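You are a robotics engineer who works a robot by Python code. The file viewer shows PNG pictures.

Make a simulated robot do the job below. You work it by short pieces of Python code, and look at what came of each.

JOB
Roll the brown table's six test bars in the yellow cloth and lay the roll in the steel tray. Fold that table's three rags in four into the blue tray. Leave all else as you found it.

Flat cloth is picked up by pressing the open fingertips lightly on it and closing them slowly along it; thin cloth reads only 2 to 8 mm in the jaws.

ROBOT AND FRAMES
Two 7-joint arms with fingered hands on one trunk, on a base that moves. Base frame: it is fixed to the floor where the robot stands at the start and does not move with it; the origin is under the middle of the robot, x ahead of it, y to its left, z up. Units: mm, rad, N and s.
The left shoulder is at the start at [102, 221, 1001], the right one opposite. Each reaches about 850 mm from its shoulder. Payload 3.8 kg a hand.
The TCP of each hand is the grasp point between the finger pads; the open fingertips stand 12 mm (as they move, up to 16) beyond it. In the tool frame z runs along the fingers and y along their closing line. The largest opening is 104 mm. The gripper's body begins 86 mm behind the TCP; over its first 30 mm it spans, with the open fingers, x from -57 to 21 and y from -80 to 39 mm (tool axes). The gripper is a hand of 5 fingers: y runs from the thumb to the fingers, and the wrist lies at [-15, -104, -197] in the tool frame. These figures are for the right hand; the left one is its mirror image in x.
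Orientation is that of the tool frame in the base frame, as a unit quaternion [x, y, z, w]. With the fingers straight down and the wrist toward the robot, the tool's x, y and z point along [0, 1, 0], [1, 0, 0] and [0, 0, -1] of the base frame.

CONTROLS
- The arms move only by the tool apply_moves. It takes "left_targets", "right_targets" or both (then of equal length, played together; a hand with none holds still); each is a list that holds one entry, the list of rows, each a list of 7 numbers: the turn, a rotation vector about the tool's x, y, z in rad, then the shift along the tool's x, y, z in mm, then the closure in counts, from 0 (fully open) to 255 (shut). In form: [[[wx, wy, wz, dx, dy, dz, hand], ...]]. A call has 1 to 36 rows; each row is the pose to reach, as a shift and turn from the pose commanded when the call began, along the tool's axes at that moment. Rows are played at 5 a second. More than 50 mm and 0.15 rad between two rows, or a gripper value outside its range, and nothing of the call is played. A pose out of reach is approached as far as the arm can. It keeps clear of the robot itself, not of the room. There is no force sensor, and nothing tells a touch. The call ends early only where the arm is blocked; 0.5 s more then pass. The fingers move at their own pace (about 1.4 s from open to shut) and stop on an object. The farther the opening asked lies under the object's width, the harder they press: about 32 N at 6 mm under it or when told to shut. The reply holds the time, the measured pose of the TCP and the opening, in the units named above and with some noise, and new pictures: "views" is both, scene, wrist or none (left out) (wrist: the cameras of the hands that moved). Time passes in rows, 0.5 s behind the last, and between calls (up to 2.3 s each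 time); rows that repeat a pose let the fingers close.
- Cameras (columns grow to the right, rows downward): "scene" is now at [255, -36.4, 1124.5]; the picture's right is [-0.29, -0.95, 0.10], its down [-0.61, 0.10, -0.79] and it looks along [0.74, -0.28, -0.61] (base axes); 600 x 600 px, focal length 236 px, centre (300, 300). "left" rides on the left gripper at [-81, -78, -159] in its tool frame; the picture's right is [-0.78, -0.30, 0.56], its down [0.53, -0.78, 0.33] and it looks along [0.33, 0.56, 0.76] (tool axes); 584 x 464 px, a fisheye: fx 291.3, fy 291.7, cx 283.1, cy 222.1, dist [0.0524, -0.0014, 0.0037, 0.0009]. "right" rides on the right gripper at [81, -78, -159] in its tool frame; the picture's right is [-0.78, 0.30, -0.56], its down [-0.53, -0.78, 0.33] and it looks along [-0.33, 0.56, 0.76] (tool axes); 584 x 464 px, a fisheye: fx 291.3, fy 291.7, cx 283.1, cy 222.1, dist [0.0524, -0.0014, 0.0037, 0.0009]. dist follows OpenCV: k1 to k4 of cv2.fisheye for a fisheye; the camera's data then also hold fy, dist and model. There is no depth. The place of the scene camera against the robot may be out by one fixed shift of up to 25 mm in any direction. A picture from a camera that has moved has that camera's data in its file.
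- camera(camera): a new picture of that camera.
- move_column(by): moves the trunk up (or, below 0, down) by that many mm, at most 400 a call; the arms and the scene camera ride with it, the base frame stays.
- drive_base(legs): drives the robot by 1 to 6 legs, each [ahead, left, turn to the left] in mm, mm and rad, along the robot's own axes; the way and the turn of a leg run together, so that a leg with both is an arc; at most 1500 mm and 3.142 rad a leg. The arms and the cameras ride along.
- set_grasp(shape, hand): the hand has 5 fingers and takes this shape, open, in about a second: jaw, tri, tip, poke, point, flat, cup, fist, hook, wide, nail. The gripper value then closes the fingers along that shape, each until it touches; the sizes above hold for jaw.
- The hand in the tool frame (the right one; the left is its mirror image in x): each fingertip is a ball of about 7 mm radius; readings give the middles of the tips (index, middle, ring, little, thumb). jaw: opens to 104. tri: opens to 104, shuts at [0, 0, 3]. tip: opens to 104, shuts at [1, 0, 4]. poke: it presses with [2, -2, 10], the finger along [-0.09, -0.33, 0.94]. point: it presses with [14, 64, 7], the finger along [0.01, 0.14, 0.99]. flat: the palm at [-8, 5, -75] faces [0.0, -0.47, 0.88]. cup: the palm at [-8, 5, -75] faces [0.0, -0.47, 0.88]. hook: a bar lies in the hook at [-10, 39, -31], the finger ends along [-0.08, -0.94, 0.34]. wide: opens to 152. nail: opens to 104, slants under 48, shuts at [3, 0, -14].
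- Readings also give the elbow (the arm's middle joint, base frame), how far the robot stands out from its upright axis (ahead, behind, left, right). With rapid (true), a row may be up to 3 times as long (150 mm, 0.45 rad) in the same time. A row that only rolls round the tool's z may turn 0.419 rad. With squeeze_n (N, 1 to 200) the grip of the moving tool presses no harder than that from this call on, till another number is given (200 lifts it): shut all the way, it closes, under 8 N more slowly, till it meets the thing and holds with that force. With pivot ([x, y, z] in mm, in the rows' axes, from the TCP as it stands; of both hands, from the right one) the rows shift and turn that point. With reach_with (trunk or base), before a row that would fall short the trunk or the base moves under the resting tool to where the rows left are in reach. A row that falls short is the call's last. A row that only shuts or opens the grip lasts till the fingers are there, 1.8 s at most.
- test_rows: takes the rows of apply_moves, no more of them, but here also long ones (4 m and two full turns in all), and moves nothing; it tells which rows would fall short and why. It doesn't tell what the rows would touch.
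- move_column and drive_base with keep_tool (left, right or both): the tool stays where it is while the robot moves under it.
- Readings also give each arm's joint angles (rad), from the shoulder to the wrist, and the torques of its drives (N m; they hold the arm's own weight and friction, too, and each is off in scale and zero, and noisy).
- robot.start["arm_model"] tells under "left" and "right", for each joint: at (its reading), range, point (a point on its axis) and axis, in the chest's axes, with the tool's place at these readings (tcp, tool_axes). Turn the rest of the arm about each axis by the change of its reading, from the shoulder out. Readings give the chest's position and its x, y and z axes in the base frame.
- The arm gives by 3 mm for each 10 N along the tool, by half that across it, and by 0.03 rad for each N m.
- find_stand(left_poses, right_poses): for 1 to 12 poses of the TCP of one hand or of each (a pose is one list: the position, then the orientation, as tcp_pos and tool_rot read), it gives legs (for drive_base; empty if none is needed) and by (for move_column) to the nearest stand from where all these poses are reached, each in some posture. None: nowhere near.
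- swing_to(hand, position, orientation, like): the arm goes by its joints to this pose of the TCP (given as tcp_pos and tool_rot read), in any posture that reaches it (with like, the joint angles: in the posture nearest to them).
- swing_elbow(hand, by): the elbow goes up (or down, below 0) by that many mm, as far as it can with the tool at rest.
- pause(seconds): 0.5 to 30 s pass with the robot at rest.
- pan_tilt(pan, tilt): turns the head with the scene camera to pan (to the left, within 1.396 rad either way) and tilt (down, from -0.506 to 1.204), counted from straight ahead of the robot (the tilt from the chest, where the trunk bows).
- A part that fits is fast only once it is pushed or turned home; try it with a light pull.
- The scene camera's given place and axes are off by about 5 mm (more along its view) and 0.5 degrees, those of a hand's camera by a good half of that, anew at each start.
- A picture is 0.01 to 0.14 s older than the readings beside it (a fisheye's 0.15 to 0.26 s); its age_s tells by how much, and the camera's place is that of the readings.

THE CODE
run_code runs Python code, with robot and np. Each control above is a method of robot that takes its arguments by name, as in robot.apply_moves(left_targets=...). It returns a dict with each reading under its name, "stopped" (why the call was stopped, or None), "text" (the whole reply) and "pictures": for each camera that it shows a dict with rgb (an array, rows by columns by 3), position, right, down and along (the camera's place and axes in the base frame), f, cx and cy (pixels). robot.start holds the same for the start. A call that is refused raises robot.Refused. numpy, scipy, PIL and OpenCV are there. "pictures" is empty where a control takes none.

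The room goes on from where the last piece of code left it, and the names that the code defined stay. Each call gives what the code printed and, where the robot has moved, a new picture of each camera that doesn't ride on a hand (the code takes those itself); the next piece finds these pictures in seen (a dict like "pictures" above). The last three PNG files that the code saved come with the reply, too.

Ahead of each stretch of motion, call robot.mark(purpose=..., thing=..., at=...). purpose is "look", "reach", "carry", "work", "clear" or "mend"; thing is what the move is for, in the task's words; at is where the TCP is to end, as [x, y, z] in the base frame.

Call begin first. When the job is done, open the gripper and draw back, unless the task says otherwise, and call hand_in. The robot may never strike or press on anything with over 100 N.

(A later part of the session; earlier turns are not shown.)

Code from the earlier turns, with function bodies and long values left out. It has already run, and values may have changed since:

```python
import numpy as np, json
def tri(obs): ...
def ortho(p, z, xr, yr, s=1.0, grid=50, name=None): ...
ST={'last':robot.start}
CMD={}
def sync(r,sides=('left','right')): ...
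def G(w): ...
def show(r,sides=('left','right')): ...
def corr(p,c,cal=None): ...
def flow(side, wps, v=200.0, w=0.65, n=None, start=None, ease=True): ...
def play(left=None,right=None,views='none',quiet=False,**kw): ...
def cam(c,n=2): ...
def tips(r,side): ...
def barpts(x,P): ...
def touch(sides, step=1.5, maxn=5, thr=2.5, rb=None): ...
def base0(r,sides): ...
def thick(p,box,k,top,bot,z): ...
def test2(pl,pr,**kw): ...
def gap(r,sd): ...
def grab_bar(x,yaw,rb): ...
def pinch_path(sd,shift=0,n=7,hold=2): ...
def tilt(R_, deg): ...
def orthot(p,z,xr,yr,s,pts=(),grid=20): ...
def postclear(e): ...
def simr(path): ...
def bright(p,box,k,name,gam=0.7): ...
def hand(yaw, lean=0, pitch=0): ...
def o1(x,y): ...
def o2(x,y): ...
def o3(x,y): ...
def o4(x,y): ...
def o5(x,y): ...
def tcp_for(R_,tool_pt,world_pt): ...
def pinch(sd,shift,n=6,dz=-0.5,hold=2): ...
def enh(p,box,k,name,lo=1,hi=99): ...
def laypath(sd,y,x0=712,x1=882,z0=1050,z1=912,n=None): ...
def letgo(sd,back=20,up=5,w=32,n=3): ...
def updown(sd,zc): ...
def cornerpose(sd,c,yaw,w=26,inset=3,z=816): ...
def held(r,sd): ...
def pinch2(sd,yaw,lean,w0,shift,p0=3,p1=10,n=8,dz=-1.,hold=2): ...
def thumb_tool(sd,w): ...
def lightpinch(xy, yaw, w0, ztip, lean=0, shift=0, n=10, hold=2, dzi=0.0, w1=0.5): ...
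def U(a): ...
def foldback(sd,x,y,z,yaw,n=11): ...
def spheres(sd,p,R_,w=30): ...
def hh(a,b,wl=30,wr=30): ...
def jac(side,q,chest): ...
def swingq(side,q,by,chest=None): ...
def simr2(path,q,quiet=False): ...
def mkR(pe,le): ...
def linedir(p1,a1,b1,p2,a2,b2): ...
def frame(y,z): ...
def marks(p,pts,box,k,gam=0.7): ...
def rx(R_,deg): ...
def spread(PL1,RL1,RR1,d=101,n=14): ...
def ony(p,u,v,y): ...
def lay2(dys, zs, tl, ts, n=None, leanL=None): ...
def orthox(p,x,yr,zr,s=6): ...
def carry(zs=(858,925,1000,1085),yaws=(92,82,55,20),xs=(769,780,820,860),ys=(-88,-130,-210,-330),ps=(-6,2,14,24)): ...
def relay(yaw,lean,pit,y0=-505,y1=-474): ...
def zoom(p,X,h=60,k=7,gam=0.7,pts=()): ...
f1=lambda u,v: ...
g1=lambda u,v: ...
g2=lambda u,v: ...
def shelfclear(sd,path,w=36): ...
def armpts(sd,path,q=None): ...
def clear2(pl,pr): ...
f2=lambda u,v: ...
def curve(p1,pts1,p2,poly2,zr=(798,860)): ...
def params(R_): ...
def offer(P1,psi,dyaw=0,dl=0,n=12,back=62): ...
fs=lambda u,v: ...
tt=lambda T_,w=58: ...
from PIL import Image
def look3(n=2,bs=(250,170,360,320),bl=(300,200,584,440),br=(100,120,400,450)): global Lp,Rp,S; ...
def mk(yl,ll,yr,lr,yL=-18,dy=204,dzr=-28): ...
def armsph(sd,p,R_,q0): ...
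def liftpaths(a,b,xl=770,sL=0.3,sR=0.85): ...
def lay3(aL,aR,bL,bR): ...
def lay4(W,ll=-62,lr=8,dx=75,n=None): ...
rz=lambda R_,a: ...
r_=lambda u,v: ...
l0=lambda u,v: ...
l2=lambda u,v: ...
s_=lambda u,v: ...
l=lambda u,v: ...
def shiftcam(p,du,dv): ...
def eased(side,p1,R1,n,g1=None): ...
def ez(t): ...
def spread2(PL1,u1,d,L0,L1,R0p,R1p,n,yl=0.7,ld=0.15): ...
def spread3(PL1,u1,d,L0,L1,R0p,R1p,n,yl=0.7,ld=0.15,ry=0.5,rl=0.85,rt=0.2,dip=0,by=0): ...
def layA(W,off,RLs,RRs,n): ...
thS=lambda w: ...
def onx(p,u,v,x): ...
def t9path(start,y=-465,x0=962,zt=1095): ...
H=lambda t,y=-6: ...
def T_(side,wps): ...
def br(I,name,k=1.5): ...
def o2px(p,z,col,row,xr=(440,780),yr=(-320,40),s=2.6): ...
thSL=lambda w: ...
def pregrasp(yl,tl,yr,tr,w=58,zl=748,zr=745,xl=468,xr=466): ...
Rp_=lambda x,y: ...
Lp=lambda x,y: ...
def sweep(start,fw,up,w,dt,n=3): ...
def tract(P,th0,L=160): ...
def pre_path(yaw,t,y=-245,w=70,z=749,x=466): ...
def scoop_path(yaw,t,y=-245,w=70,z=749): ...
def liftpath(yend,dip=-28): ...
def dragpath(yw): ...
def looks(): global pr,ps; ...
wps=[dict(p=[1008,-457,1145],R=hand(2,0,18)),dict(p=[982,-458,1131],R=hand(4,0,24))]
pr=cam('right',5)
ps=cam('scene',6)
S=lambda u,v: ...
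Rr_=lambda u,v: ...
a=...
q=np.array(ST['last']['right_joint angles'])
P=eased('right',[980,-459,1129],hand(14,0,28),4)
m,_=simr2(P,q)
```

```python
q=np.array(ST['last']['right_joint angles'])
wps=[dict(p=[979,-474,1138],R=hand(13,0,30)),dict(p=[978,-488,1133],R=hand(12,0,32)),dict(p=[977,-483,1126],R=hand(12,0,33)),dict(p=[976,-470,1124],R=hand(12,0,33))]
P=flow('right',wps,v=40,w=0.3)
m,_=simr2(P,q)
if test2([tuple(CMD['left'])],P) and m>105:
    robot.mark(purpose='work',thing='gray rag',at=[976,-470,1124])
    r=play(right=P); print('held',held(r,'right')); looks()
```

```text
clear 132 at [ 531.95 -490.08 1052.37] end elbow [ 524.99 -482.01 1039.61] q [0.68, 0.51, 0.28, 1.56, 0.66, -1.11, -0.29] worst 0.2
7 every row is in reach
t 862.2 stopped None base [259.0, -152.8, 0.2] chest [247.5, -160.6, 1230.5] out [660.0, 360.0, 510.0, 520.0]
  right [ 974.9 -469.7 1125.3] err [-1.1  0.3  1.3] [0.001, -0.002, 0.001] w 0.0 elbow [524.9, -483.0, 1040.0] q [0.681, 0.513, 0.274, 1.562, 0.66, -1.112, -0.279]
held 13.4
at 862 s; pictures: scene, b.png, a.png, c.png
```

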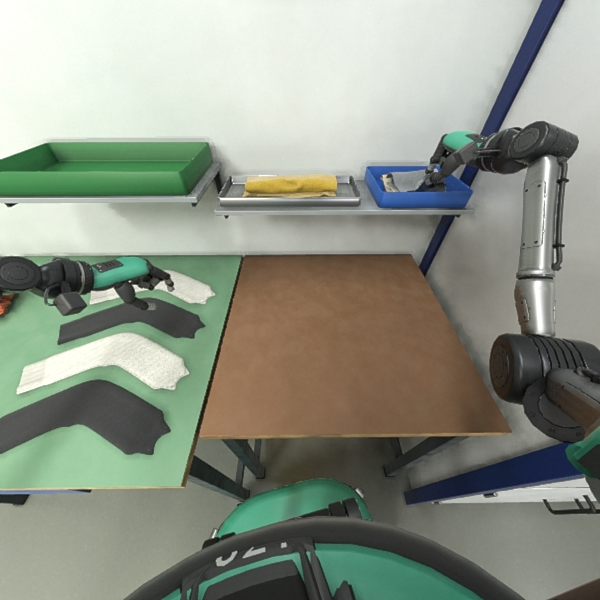

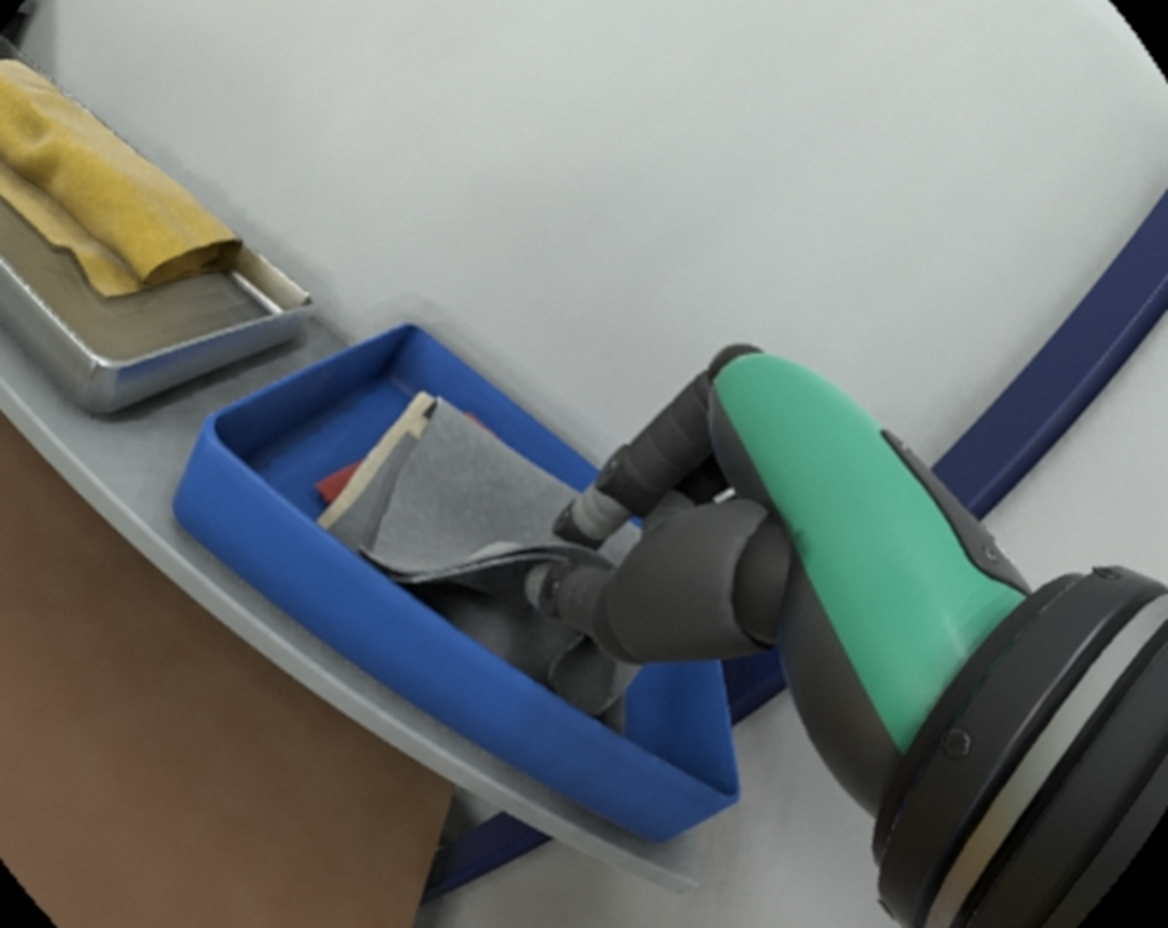

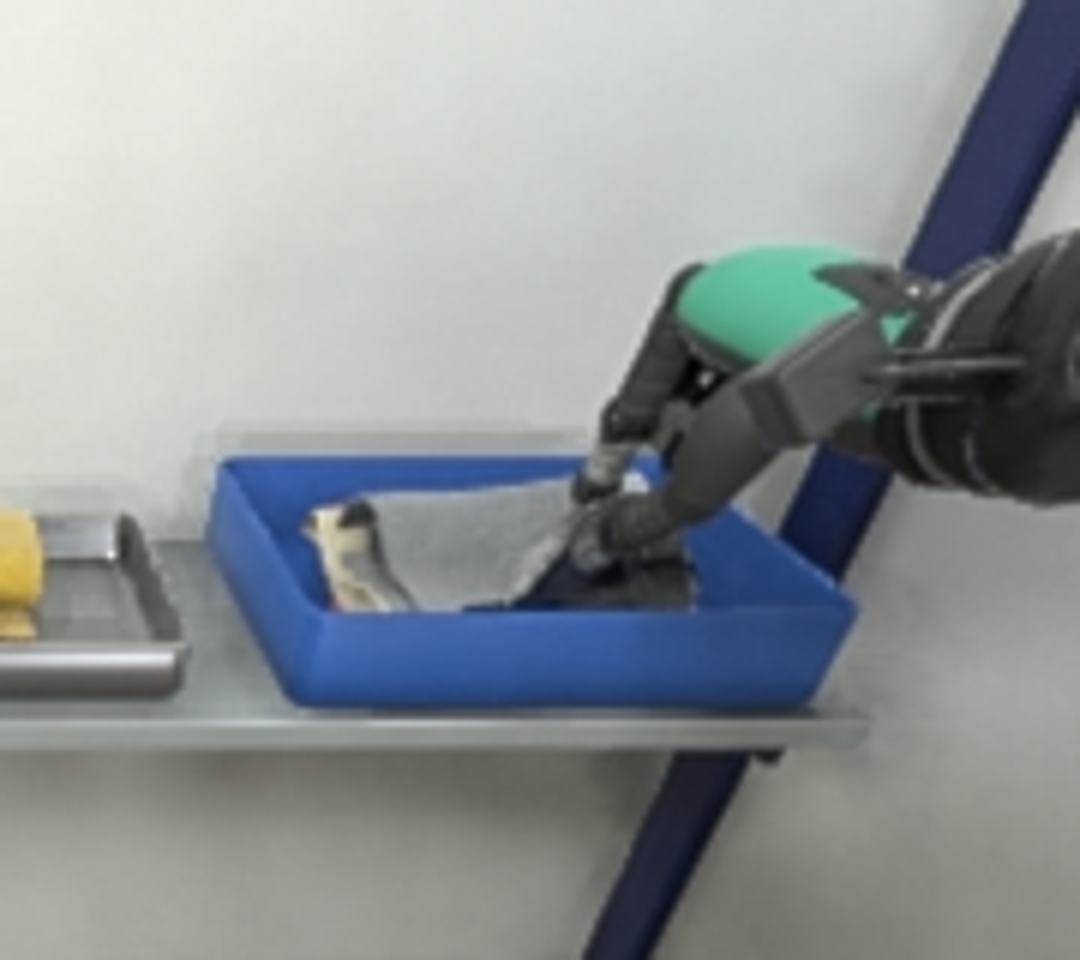

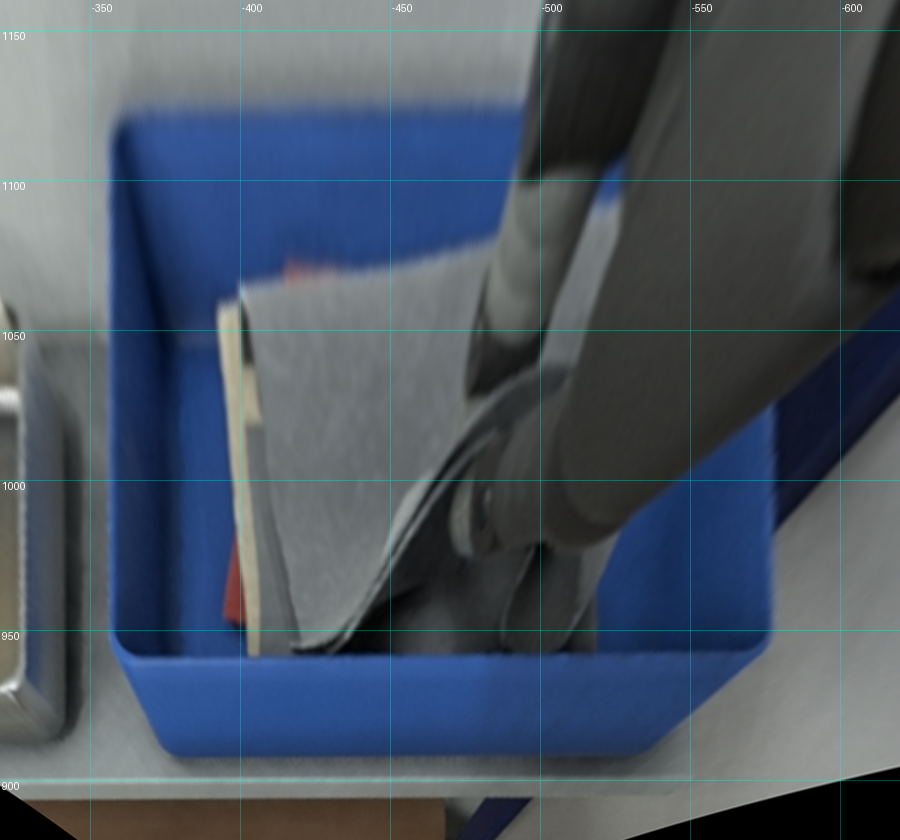

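```python
q=np.array(ST['last']['right_joint angles'])
wps=[dict(p=[969,-468,1128],R=hand(12,0,33),g=G(12),t=0.4),dict(p=[959,-466,1135],g=G(24),t=0.4),dict(p=[941,-464,1147],R=hand(10,0,31),g=G(26),t=0.4),dict(p=[925,-455,1185],R=hand(4,0,24),g=G(30),t=0.6),dict(p=[925,-450,1205],R=hand(0,0,17),g=G(34),t=0.4)]
P=flow('right',wps,v=90,w=0.4)
for p,Rr,g in P:
    w=104*(1-g/255); print(np.round(p+Rr.apply(thS(w))),np.round(p+Rr.apply([0.5,(w+15)/2,4])),round(w))
m,_=simr2(P,q)
if test2([tuple(CMD['left'])],P) and m>105:
    robot.mark(purpose='clear',thing='gray rag',at=[925,-450,1205])
    r=play(right=P); looks()
```

```text
[ 966. -471. 1118.] [ 983. -466. 1128.] 6
[ 960. -470. 1118.] [ 982. -465. 1132.] 12
[ 953. -470. 1120.] [ 980. -463. 1137.] 18
[ 945. -469. 1122.] [ 977. -462. 1142.] 24
[ 935. -468. 1127.] [ 969. -461. 1147.] 25
[ 925. -467. 1134.] [ 960. -460. 1154.] 26
[ 917. -464. 1145.] [ 954. -458. 1165.] 27
[ 909. -461. 1160.] [ 949. -455. 1178.] 29
[ 906. -457. 1173.] [ 947. -453. 1190.] 30
[ 904. -454. 1185.] [ 948. -451. 1200.] 32
[ 902. -450. 1195.] [ 950. -450. 1208.] 34
clear 132 at [ 533.26 -489.83 1053.79] end elbow [ 568.92 -483.39 1101.07] q [0.97, 0.57, 0.06, 1.64, 0.41, -1.63, 0.09] worst 0.1
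11 every row is in reach
t 864.7 stopped None base [259.0, -152.8, 0.2] chest [247.6, -160.3, 1230.5] out [630.0, 360.0, 510.0, 480.0]
  right [ 923.3 -450.  1205.9] err [-1.7  0.   0.9] [0.002, 0.002, 0.007] w 35.0 elbow [569.0, -484.9, 1101.9] q [0.974, 0.576, 0.059, 1.644, 0.414, -1.641, 0.103]
at 865 s; pictures: scene, b.png, a.png, c.png
```

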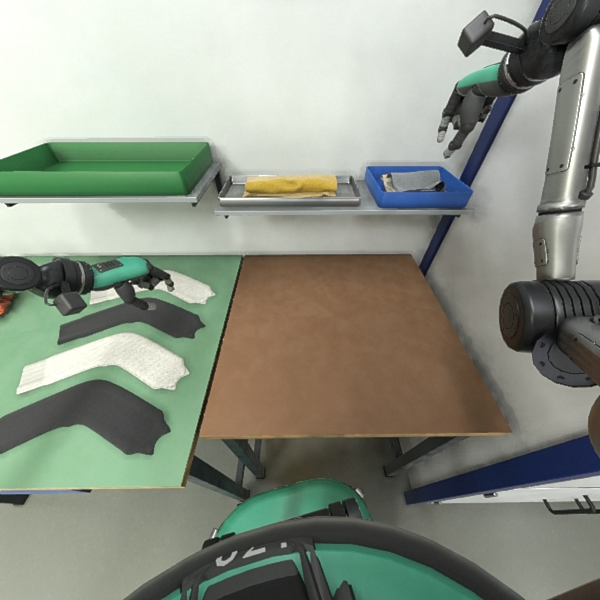

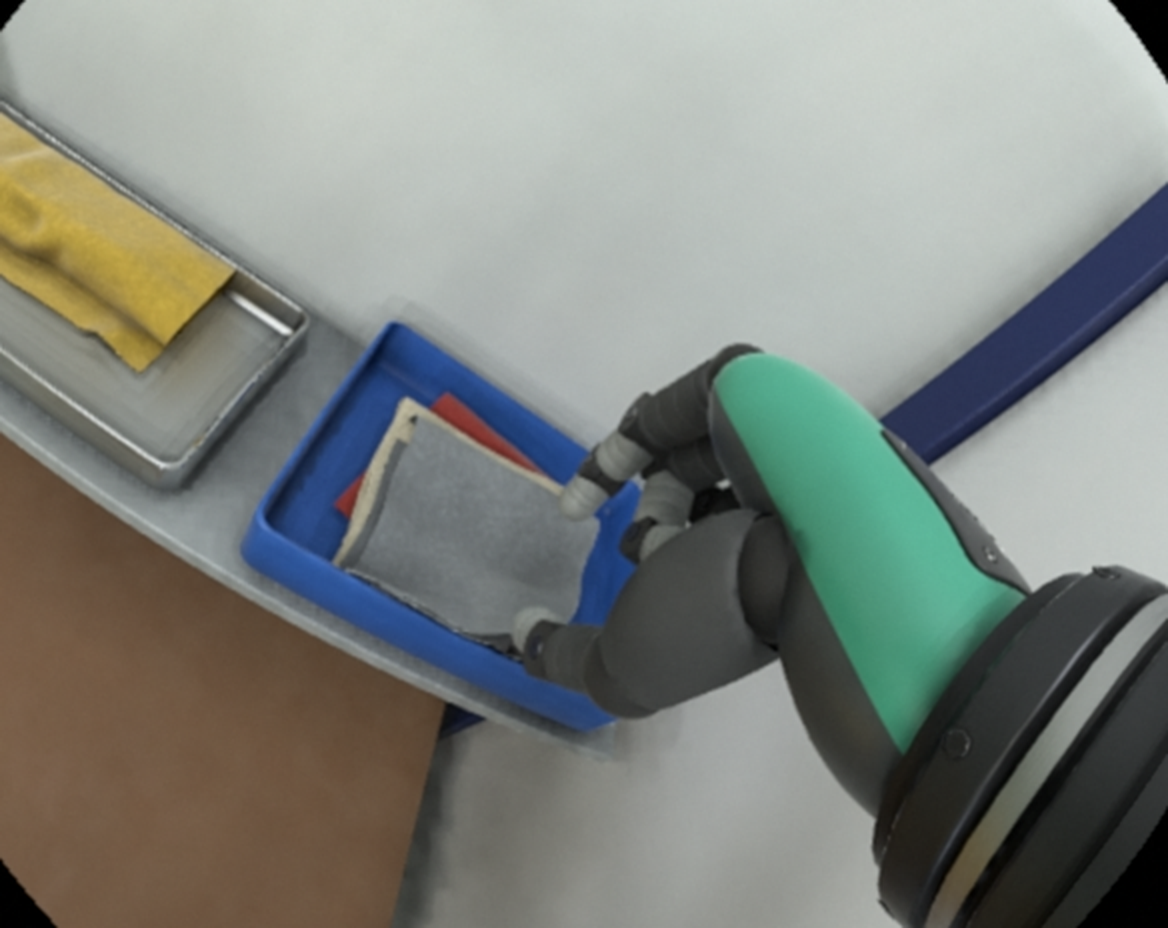

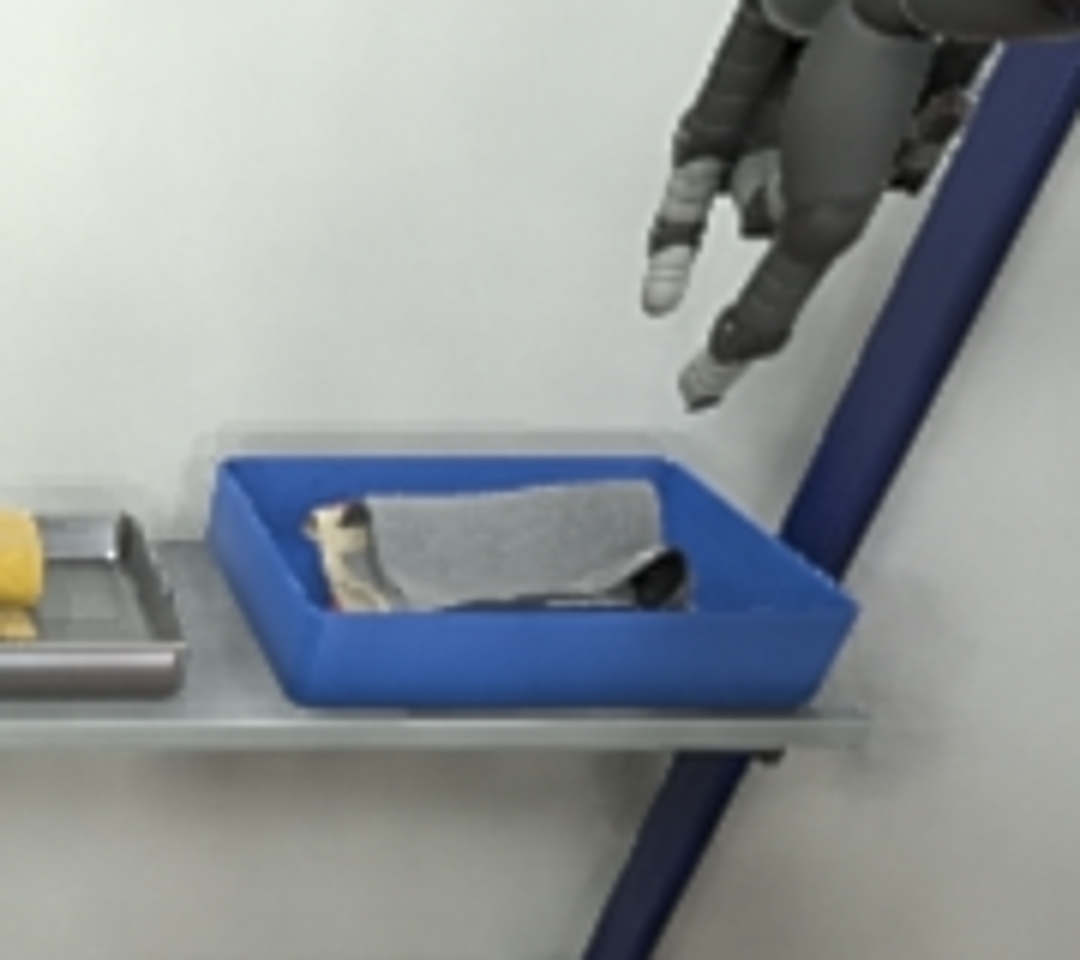

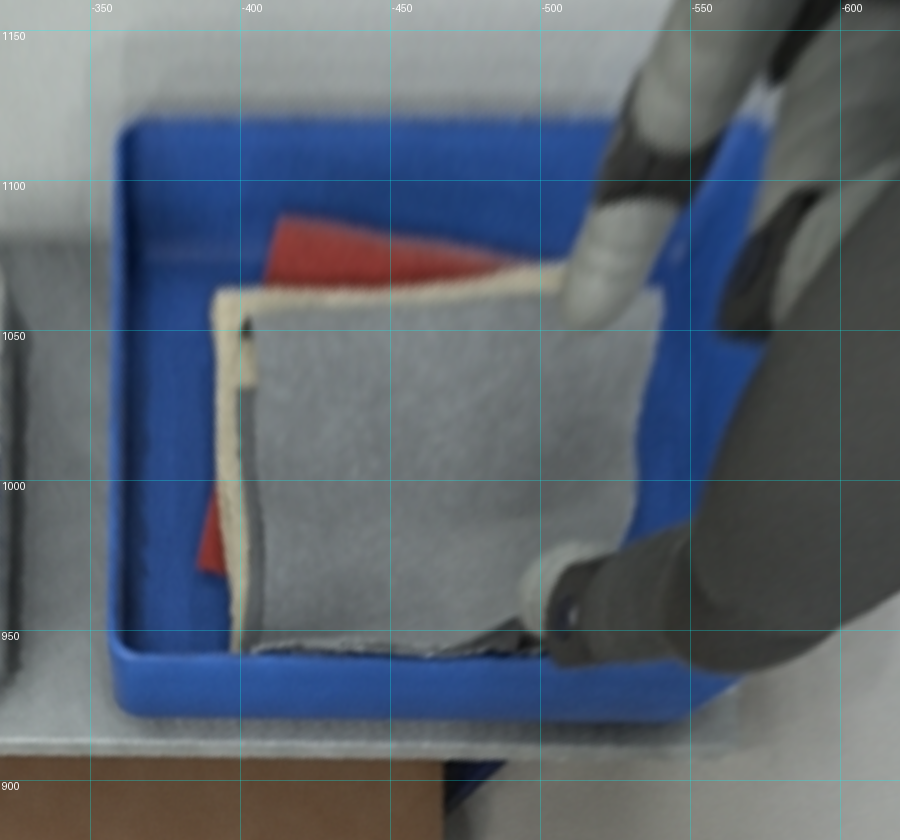

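```python
pr=cam('right',6); ps=cam('scene',8)
a=pr['rgb'][175:375,140:340].astype(float); a=np.clip((a-30)*1.6,0,255).astype(np.uint8)
Image.fromarray(a).resize((1100,1100),Image.BICUBIC).save('b.png')
a=ps['rgb'][160:205,375:460].astype(float); a=np.clip((a-10)*1.5,0,255).astype(np.uint8)
Image.fromarray(a).resize((1275,675),Image.BICUBIC).save('a.png')
S=lambda u,v:(ps,330+u/6,90+v/6)
print('loop top',[np.round(onx(ps,330+668/6,90+546/6,x)).tolist() for x in(950,960,970)])
print('fold R top',tri([S(652,482),(pr,598/2,520/2)]))
print('fold L top',tri([S(364,498),(pr,413/2,416/2)]))
print('rim',[np.round(onx(ps,330+668/6,90+608/6,x)).tolist() for x in(944,)])
```

```text
loop top [[950.0, -492.0, 1129.0], [960.0, -498.0, 1126.0], [970.0, -504.0, 1122.0]]
fold R top (array([1046.12, -529.5 , 1121.08]), [0.8, 0.8])
fold L top (array([1037.22, -401.29, 1118.59]), [2.0, 2.0])
rim [[944.0, -499.0, 1108.0]]
at 865 s; pictures: b.png, a.png
```

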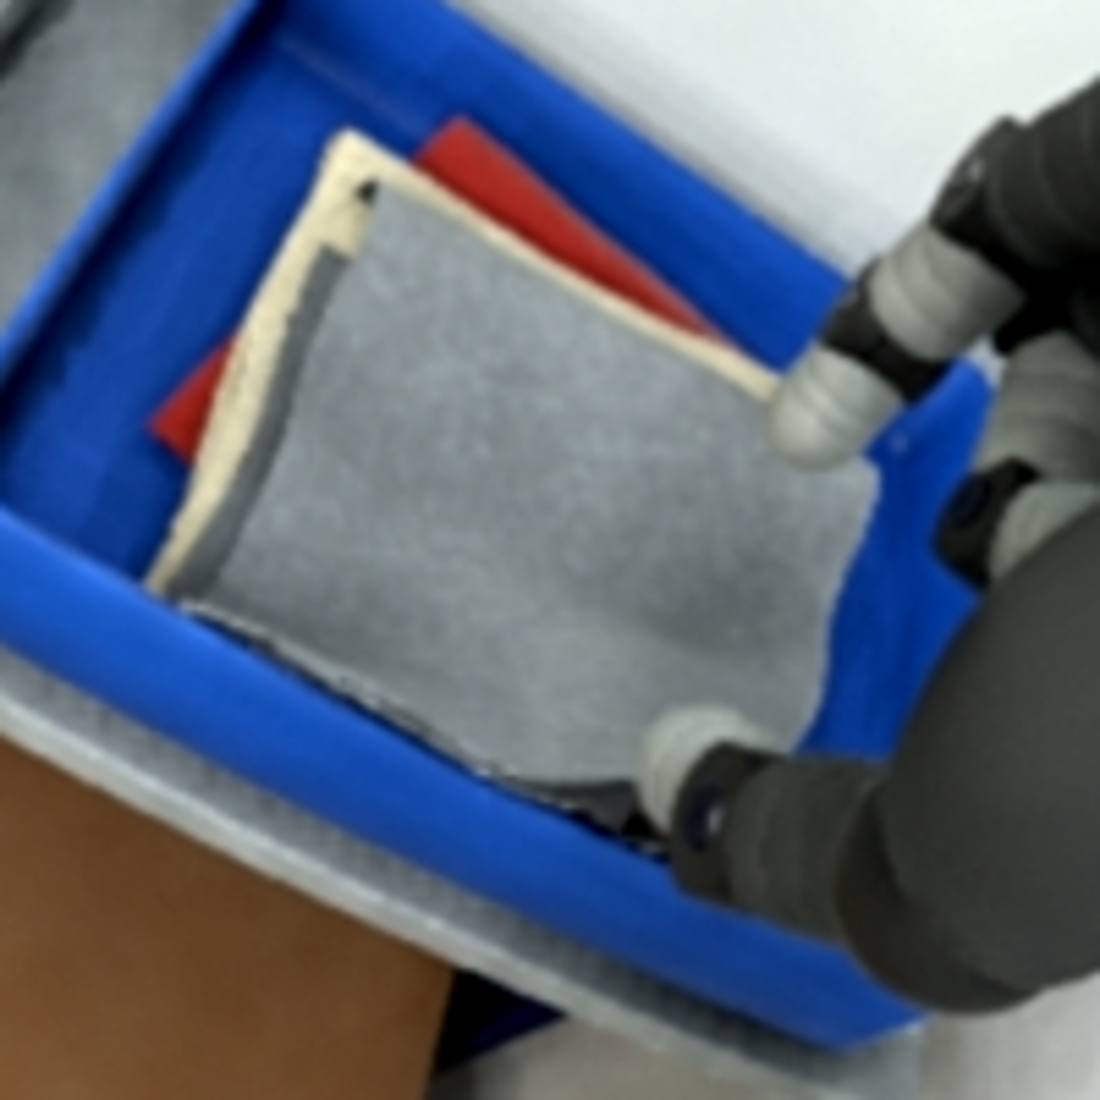

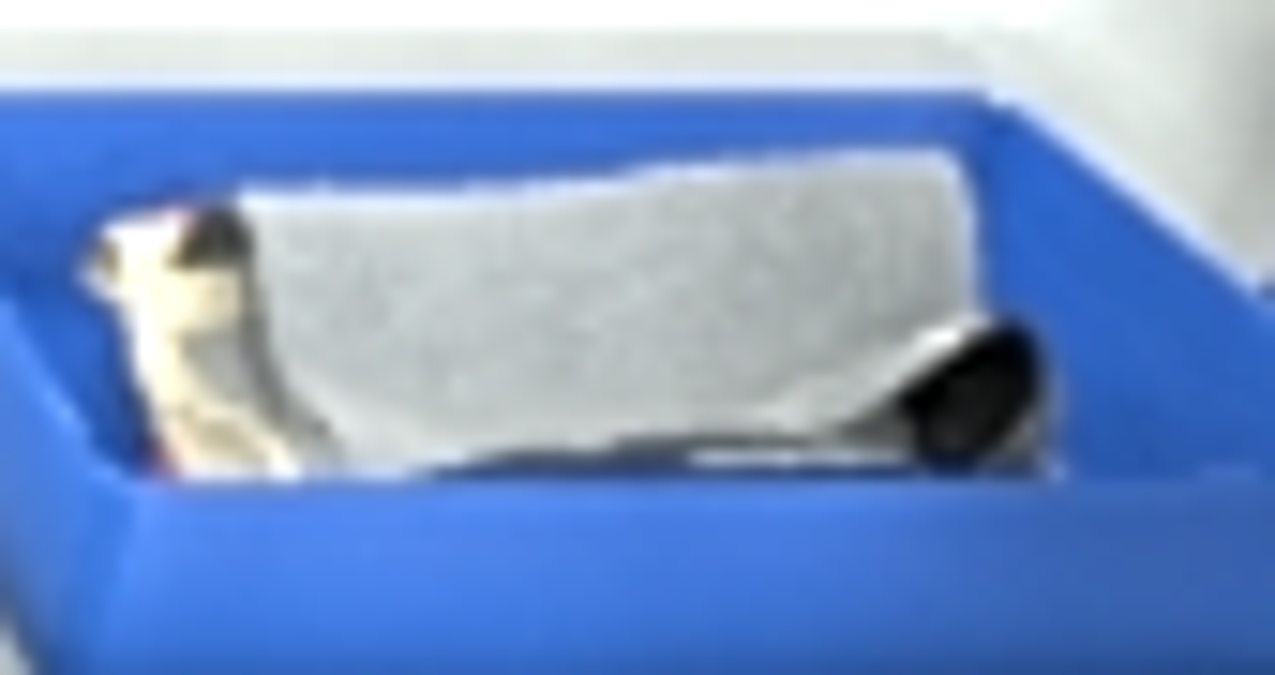

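```python
q=np.array(ST['last']['right_joint angles'])
P=eased('right',[900,-452,1212],hand(-3,0,19),6,0.)
m,_=simr2(P,q)
if test2([tuple(CMD['left'])],P) and m>105:
    robot.mark(purpose='clear',thing='gray rag',at=[900,-452,1212])
    r=play(right=P)
    pr=cam('right',6)
    a=pr['rgb'][175:375,140:340].astype(float); a=np.clip((a-30)*1.6,0,255).astype(np.uint8)
    Image.fromarray(a).resize((1100,1100),Image.BICUBIC).save('b.png')
    ortho(pr,1110,(900,1160),(-620,-320),3.5,50,'c.png')
```

```text
clear 132 at [ 558.61 -490.34 1089.27] end elbow [ 558.61 -490.34 1089.27] q [0.91, 0.59, 0.09, 1.78, 0.39, -1.68, 0.16] worst 0.0
6 every row is in reach
t 866.3 stopped None base [259.0, -152.8, 0.2] chest [247.5, -160.6, 1230.4] out [630.0, 360.0, 510.0, 480.0]
  right [ 898.3 -451.5 1213. ] err [-1.7  0.5  1. ] [0.001, 0.004, 0.006] w 95.6 elbow [559.0, -489.9, 1089.9] q [0.909, 0.586, 0.093, 1.784, 0.386, -1.689, 0.166]
at 868 s; pictures: scene, b.png, c.png
```

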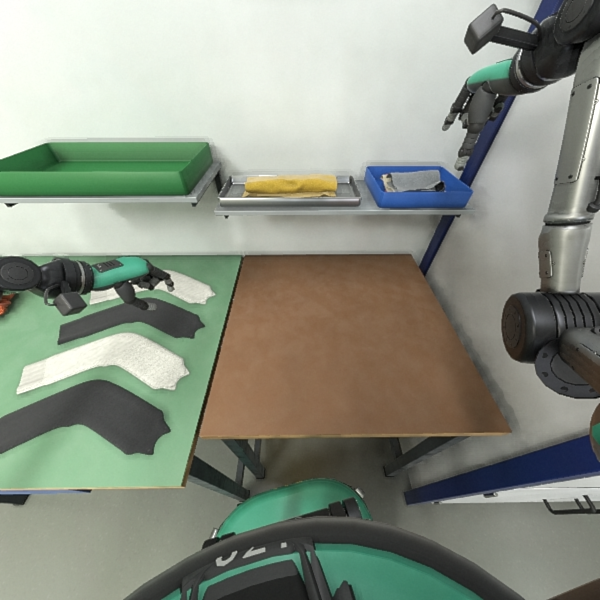

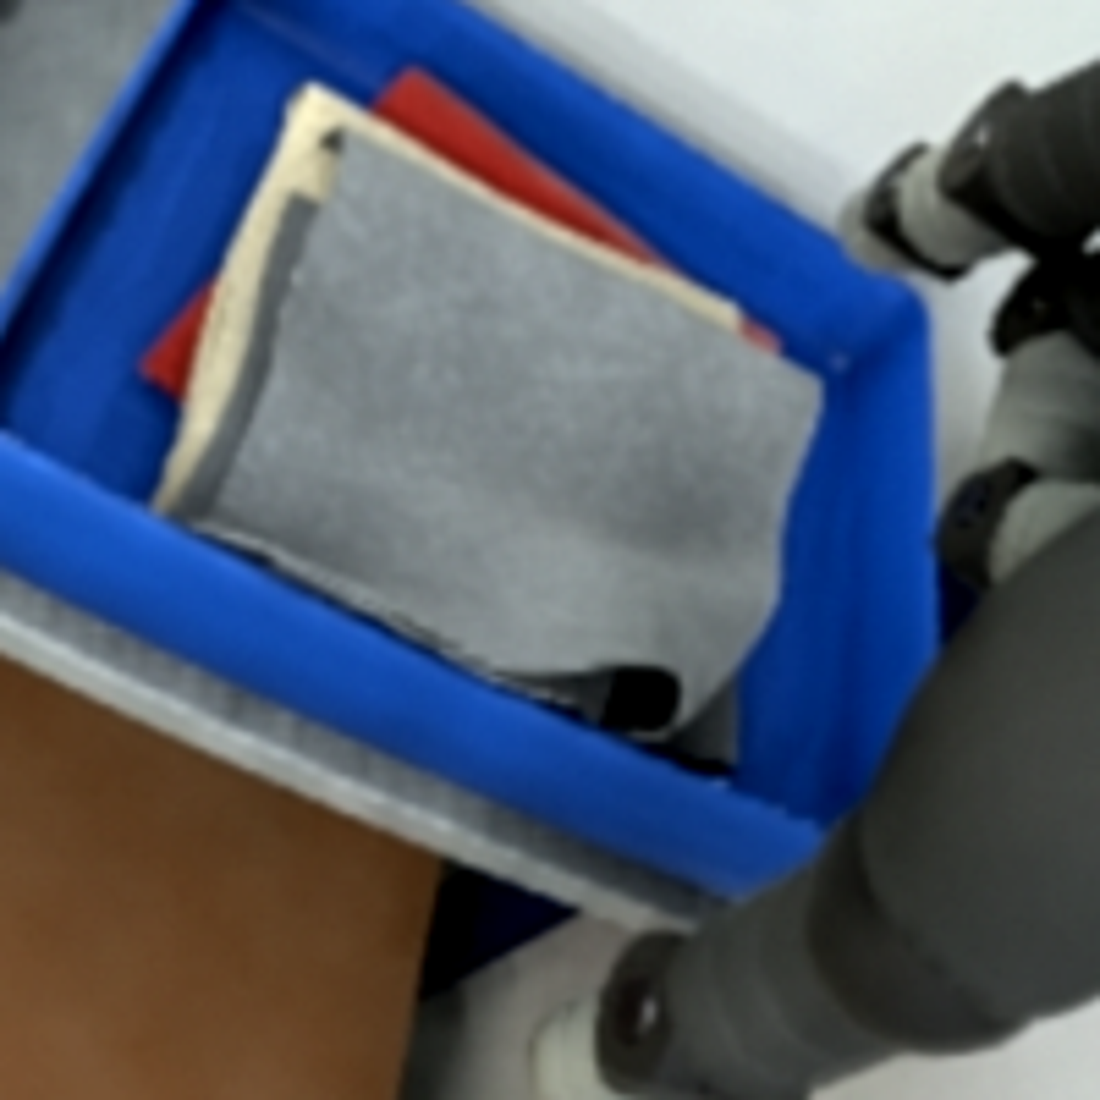

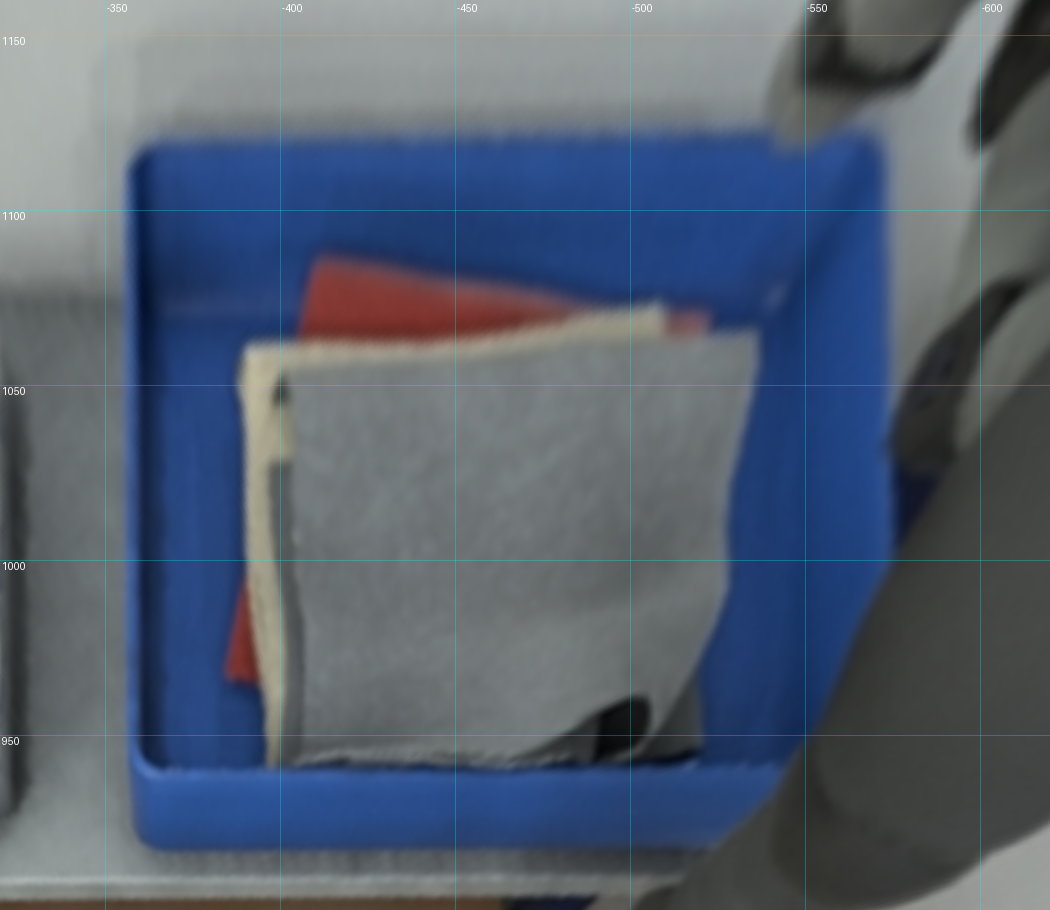

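```python
ps=cam('scene',6)
p0=robot.start['pictures']['scene']
try: p0c=corr(p0,'scene')
except Exception as e: print(e); p0c=p0
A=ortho(p0c,800,(400,1200),(-700,900),0.7,100); B=ortho(ps,800,(400,1200),(-700,900),0.7,100)
I=Image.new('RGB',(A.width,A.height*2+6)); I.paste(A,(0,0)); I.paste(B,(0,A.height+6)); I.save('a.png')
Image.fromarray(p0['rgb']).resize((1000,1000),Image.LANCZOS).save('b.png')
a=pr['rgb'][60:260,0:200].astype(float); a=np.clip((a-20)*1.3,0,255).astype(np.uint8)
Image.fromarray(a).resize((1000,1000),Image.BICUBIC).save('c.png')
```

```text
at 871 s; pictures: a.png, b.png, c.png
```

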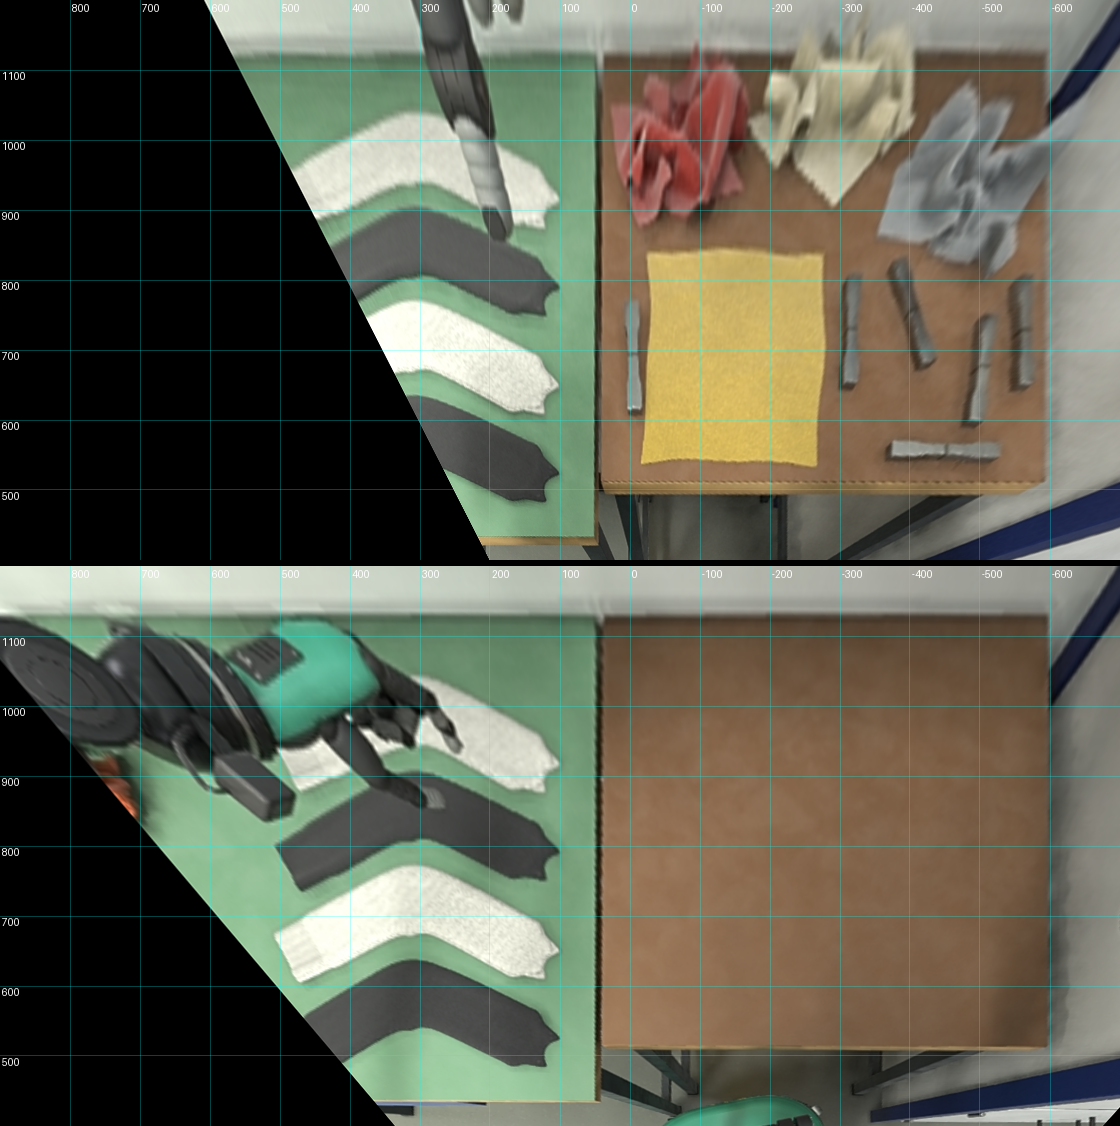

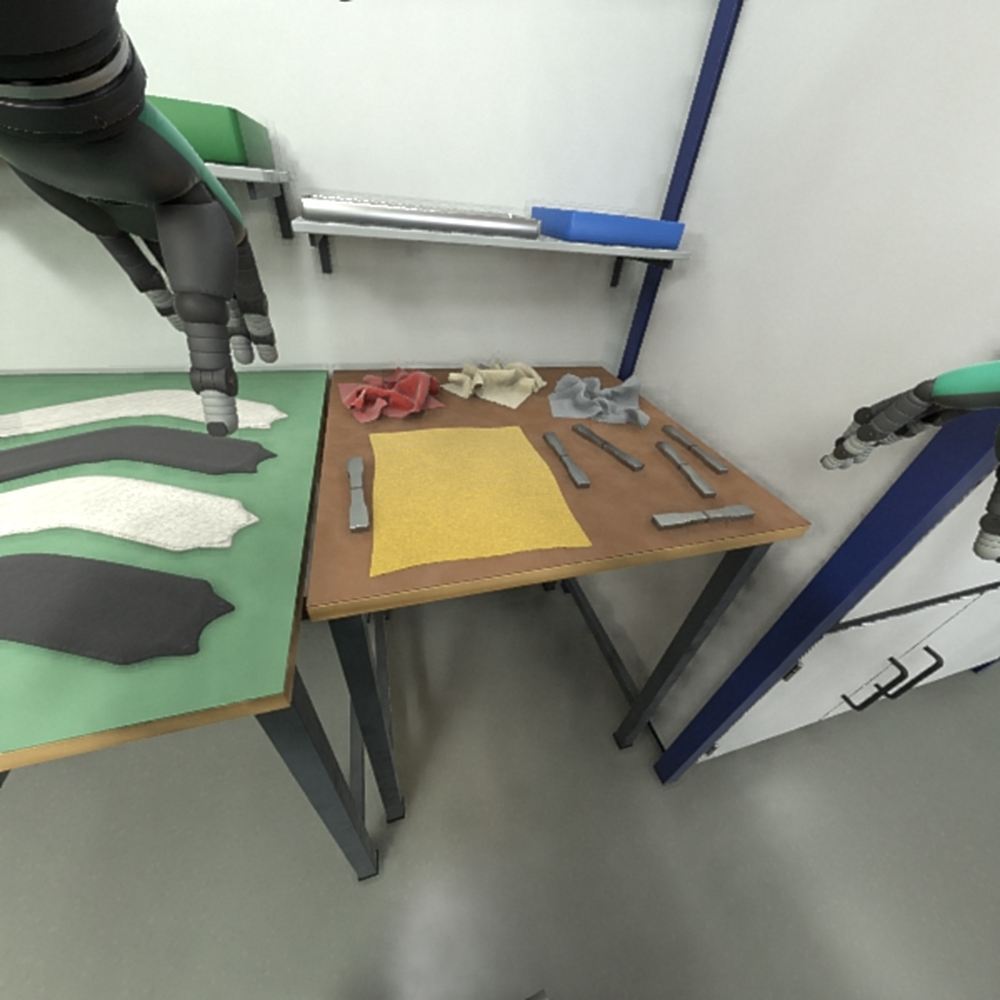

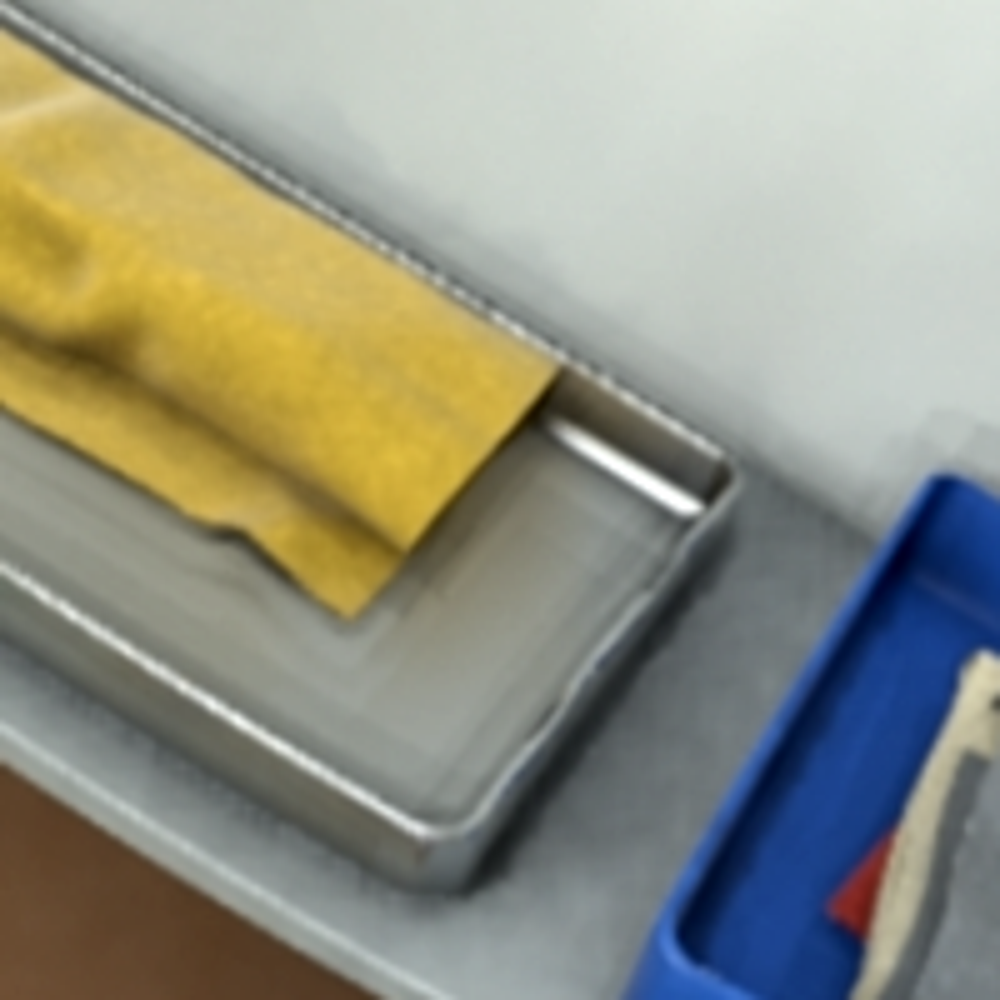

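```python
h=ST['last']['robot x, y, heading'][2]; dw=np.array([-200.,5.])
leg=[float(dw@[np.cos(h),np.sin(h)]),float(dw@[-np.sin(h),np.cos(h)]),0.]
robot.mark(purpose='clear',thing='blue tray',at=[700,-447,1212])
r=robot.drive_base(legs=[leg]); ST['last']=r; sync(r); show(r,('left','right'))
pr=cam('right',4); ps=cam('scene',4)
Image.fromarray(pr['rgb'][40:340,0:360]).resize((1200,1000),Image.BICUBIC).save('b.png')
Image.fromarray(ps['rgb'][110:220,210:460]).resize((1250,550),Image.BICUBIC).save('a.png')
```

```text
t 873.5 stopped None base [56.2, -156.0, 0.193] chest [48.5, -155.3, 1230.5] out [630.0, 360.0, 510.0, 480.0]
  left [563.6 154.1 950.3] err [0. 0. 0.] [0.0, 0.0, 0.0] w 40.7 elbow [125.0, 302.9, 1071.1] q [0.606, 0.873, -0.52, 1.682, 1.381, -0.922, -0.485]
  right [ 697.8 -449.9 1212.3] err [0. 0. 0.] [0.0, 0.0, 0.0] w 95.4 elbow [357.2, -487.0, 1089.9] q [0.909, 0.586, 0.093, 1.782, 0.386, -1.688, 0.166]
at 876 s; pictures: scene, b.png, a.png
```

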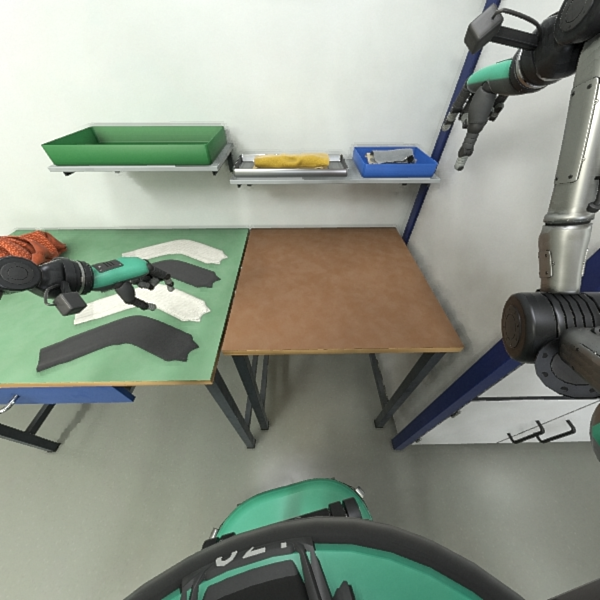

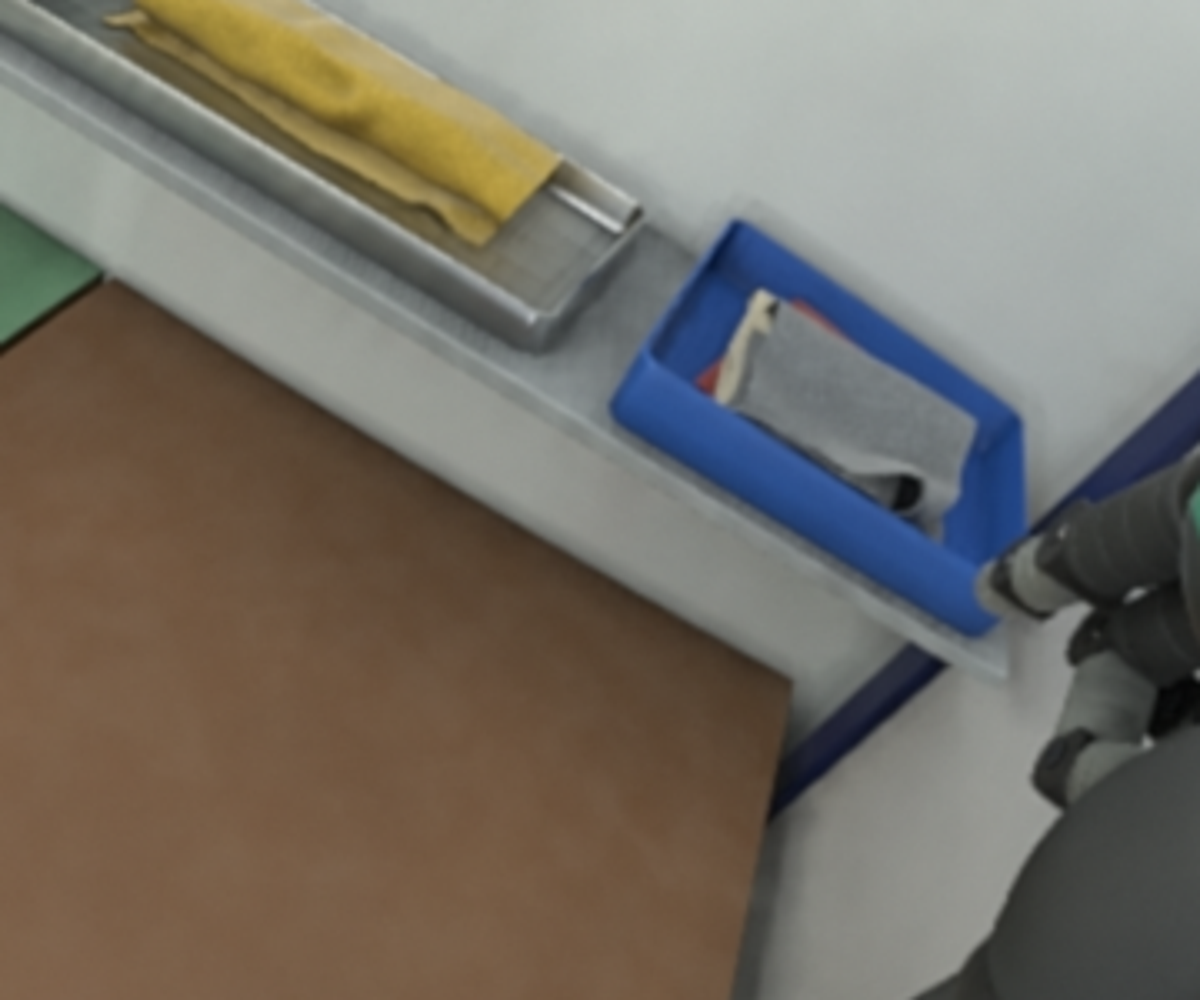

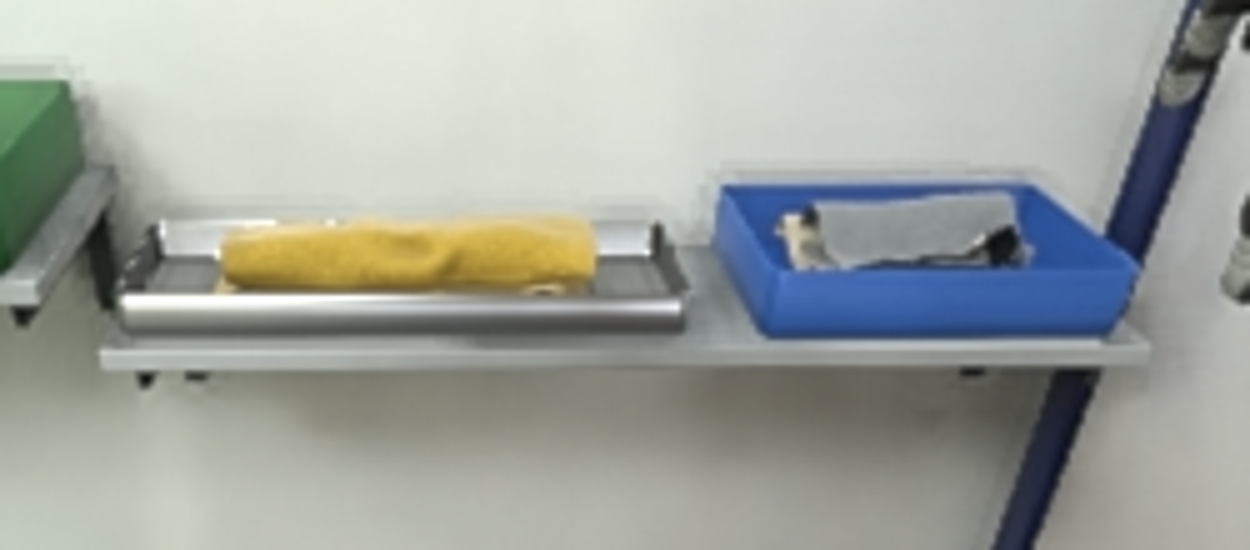

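Request:
hand_in()

```text
Handed in.
```

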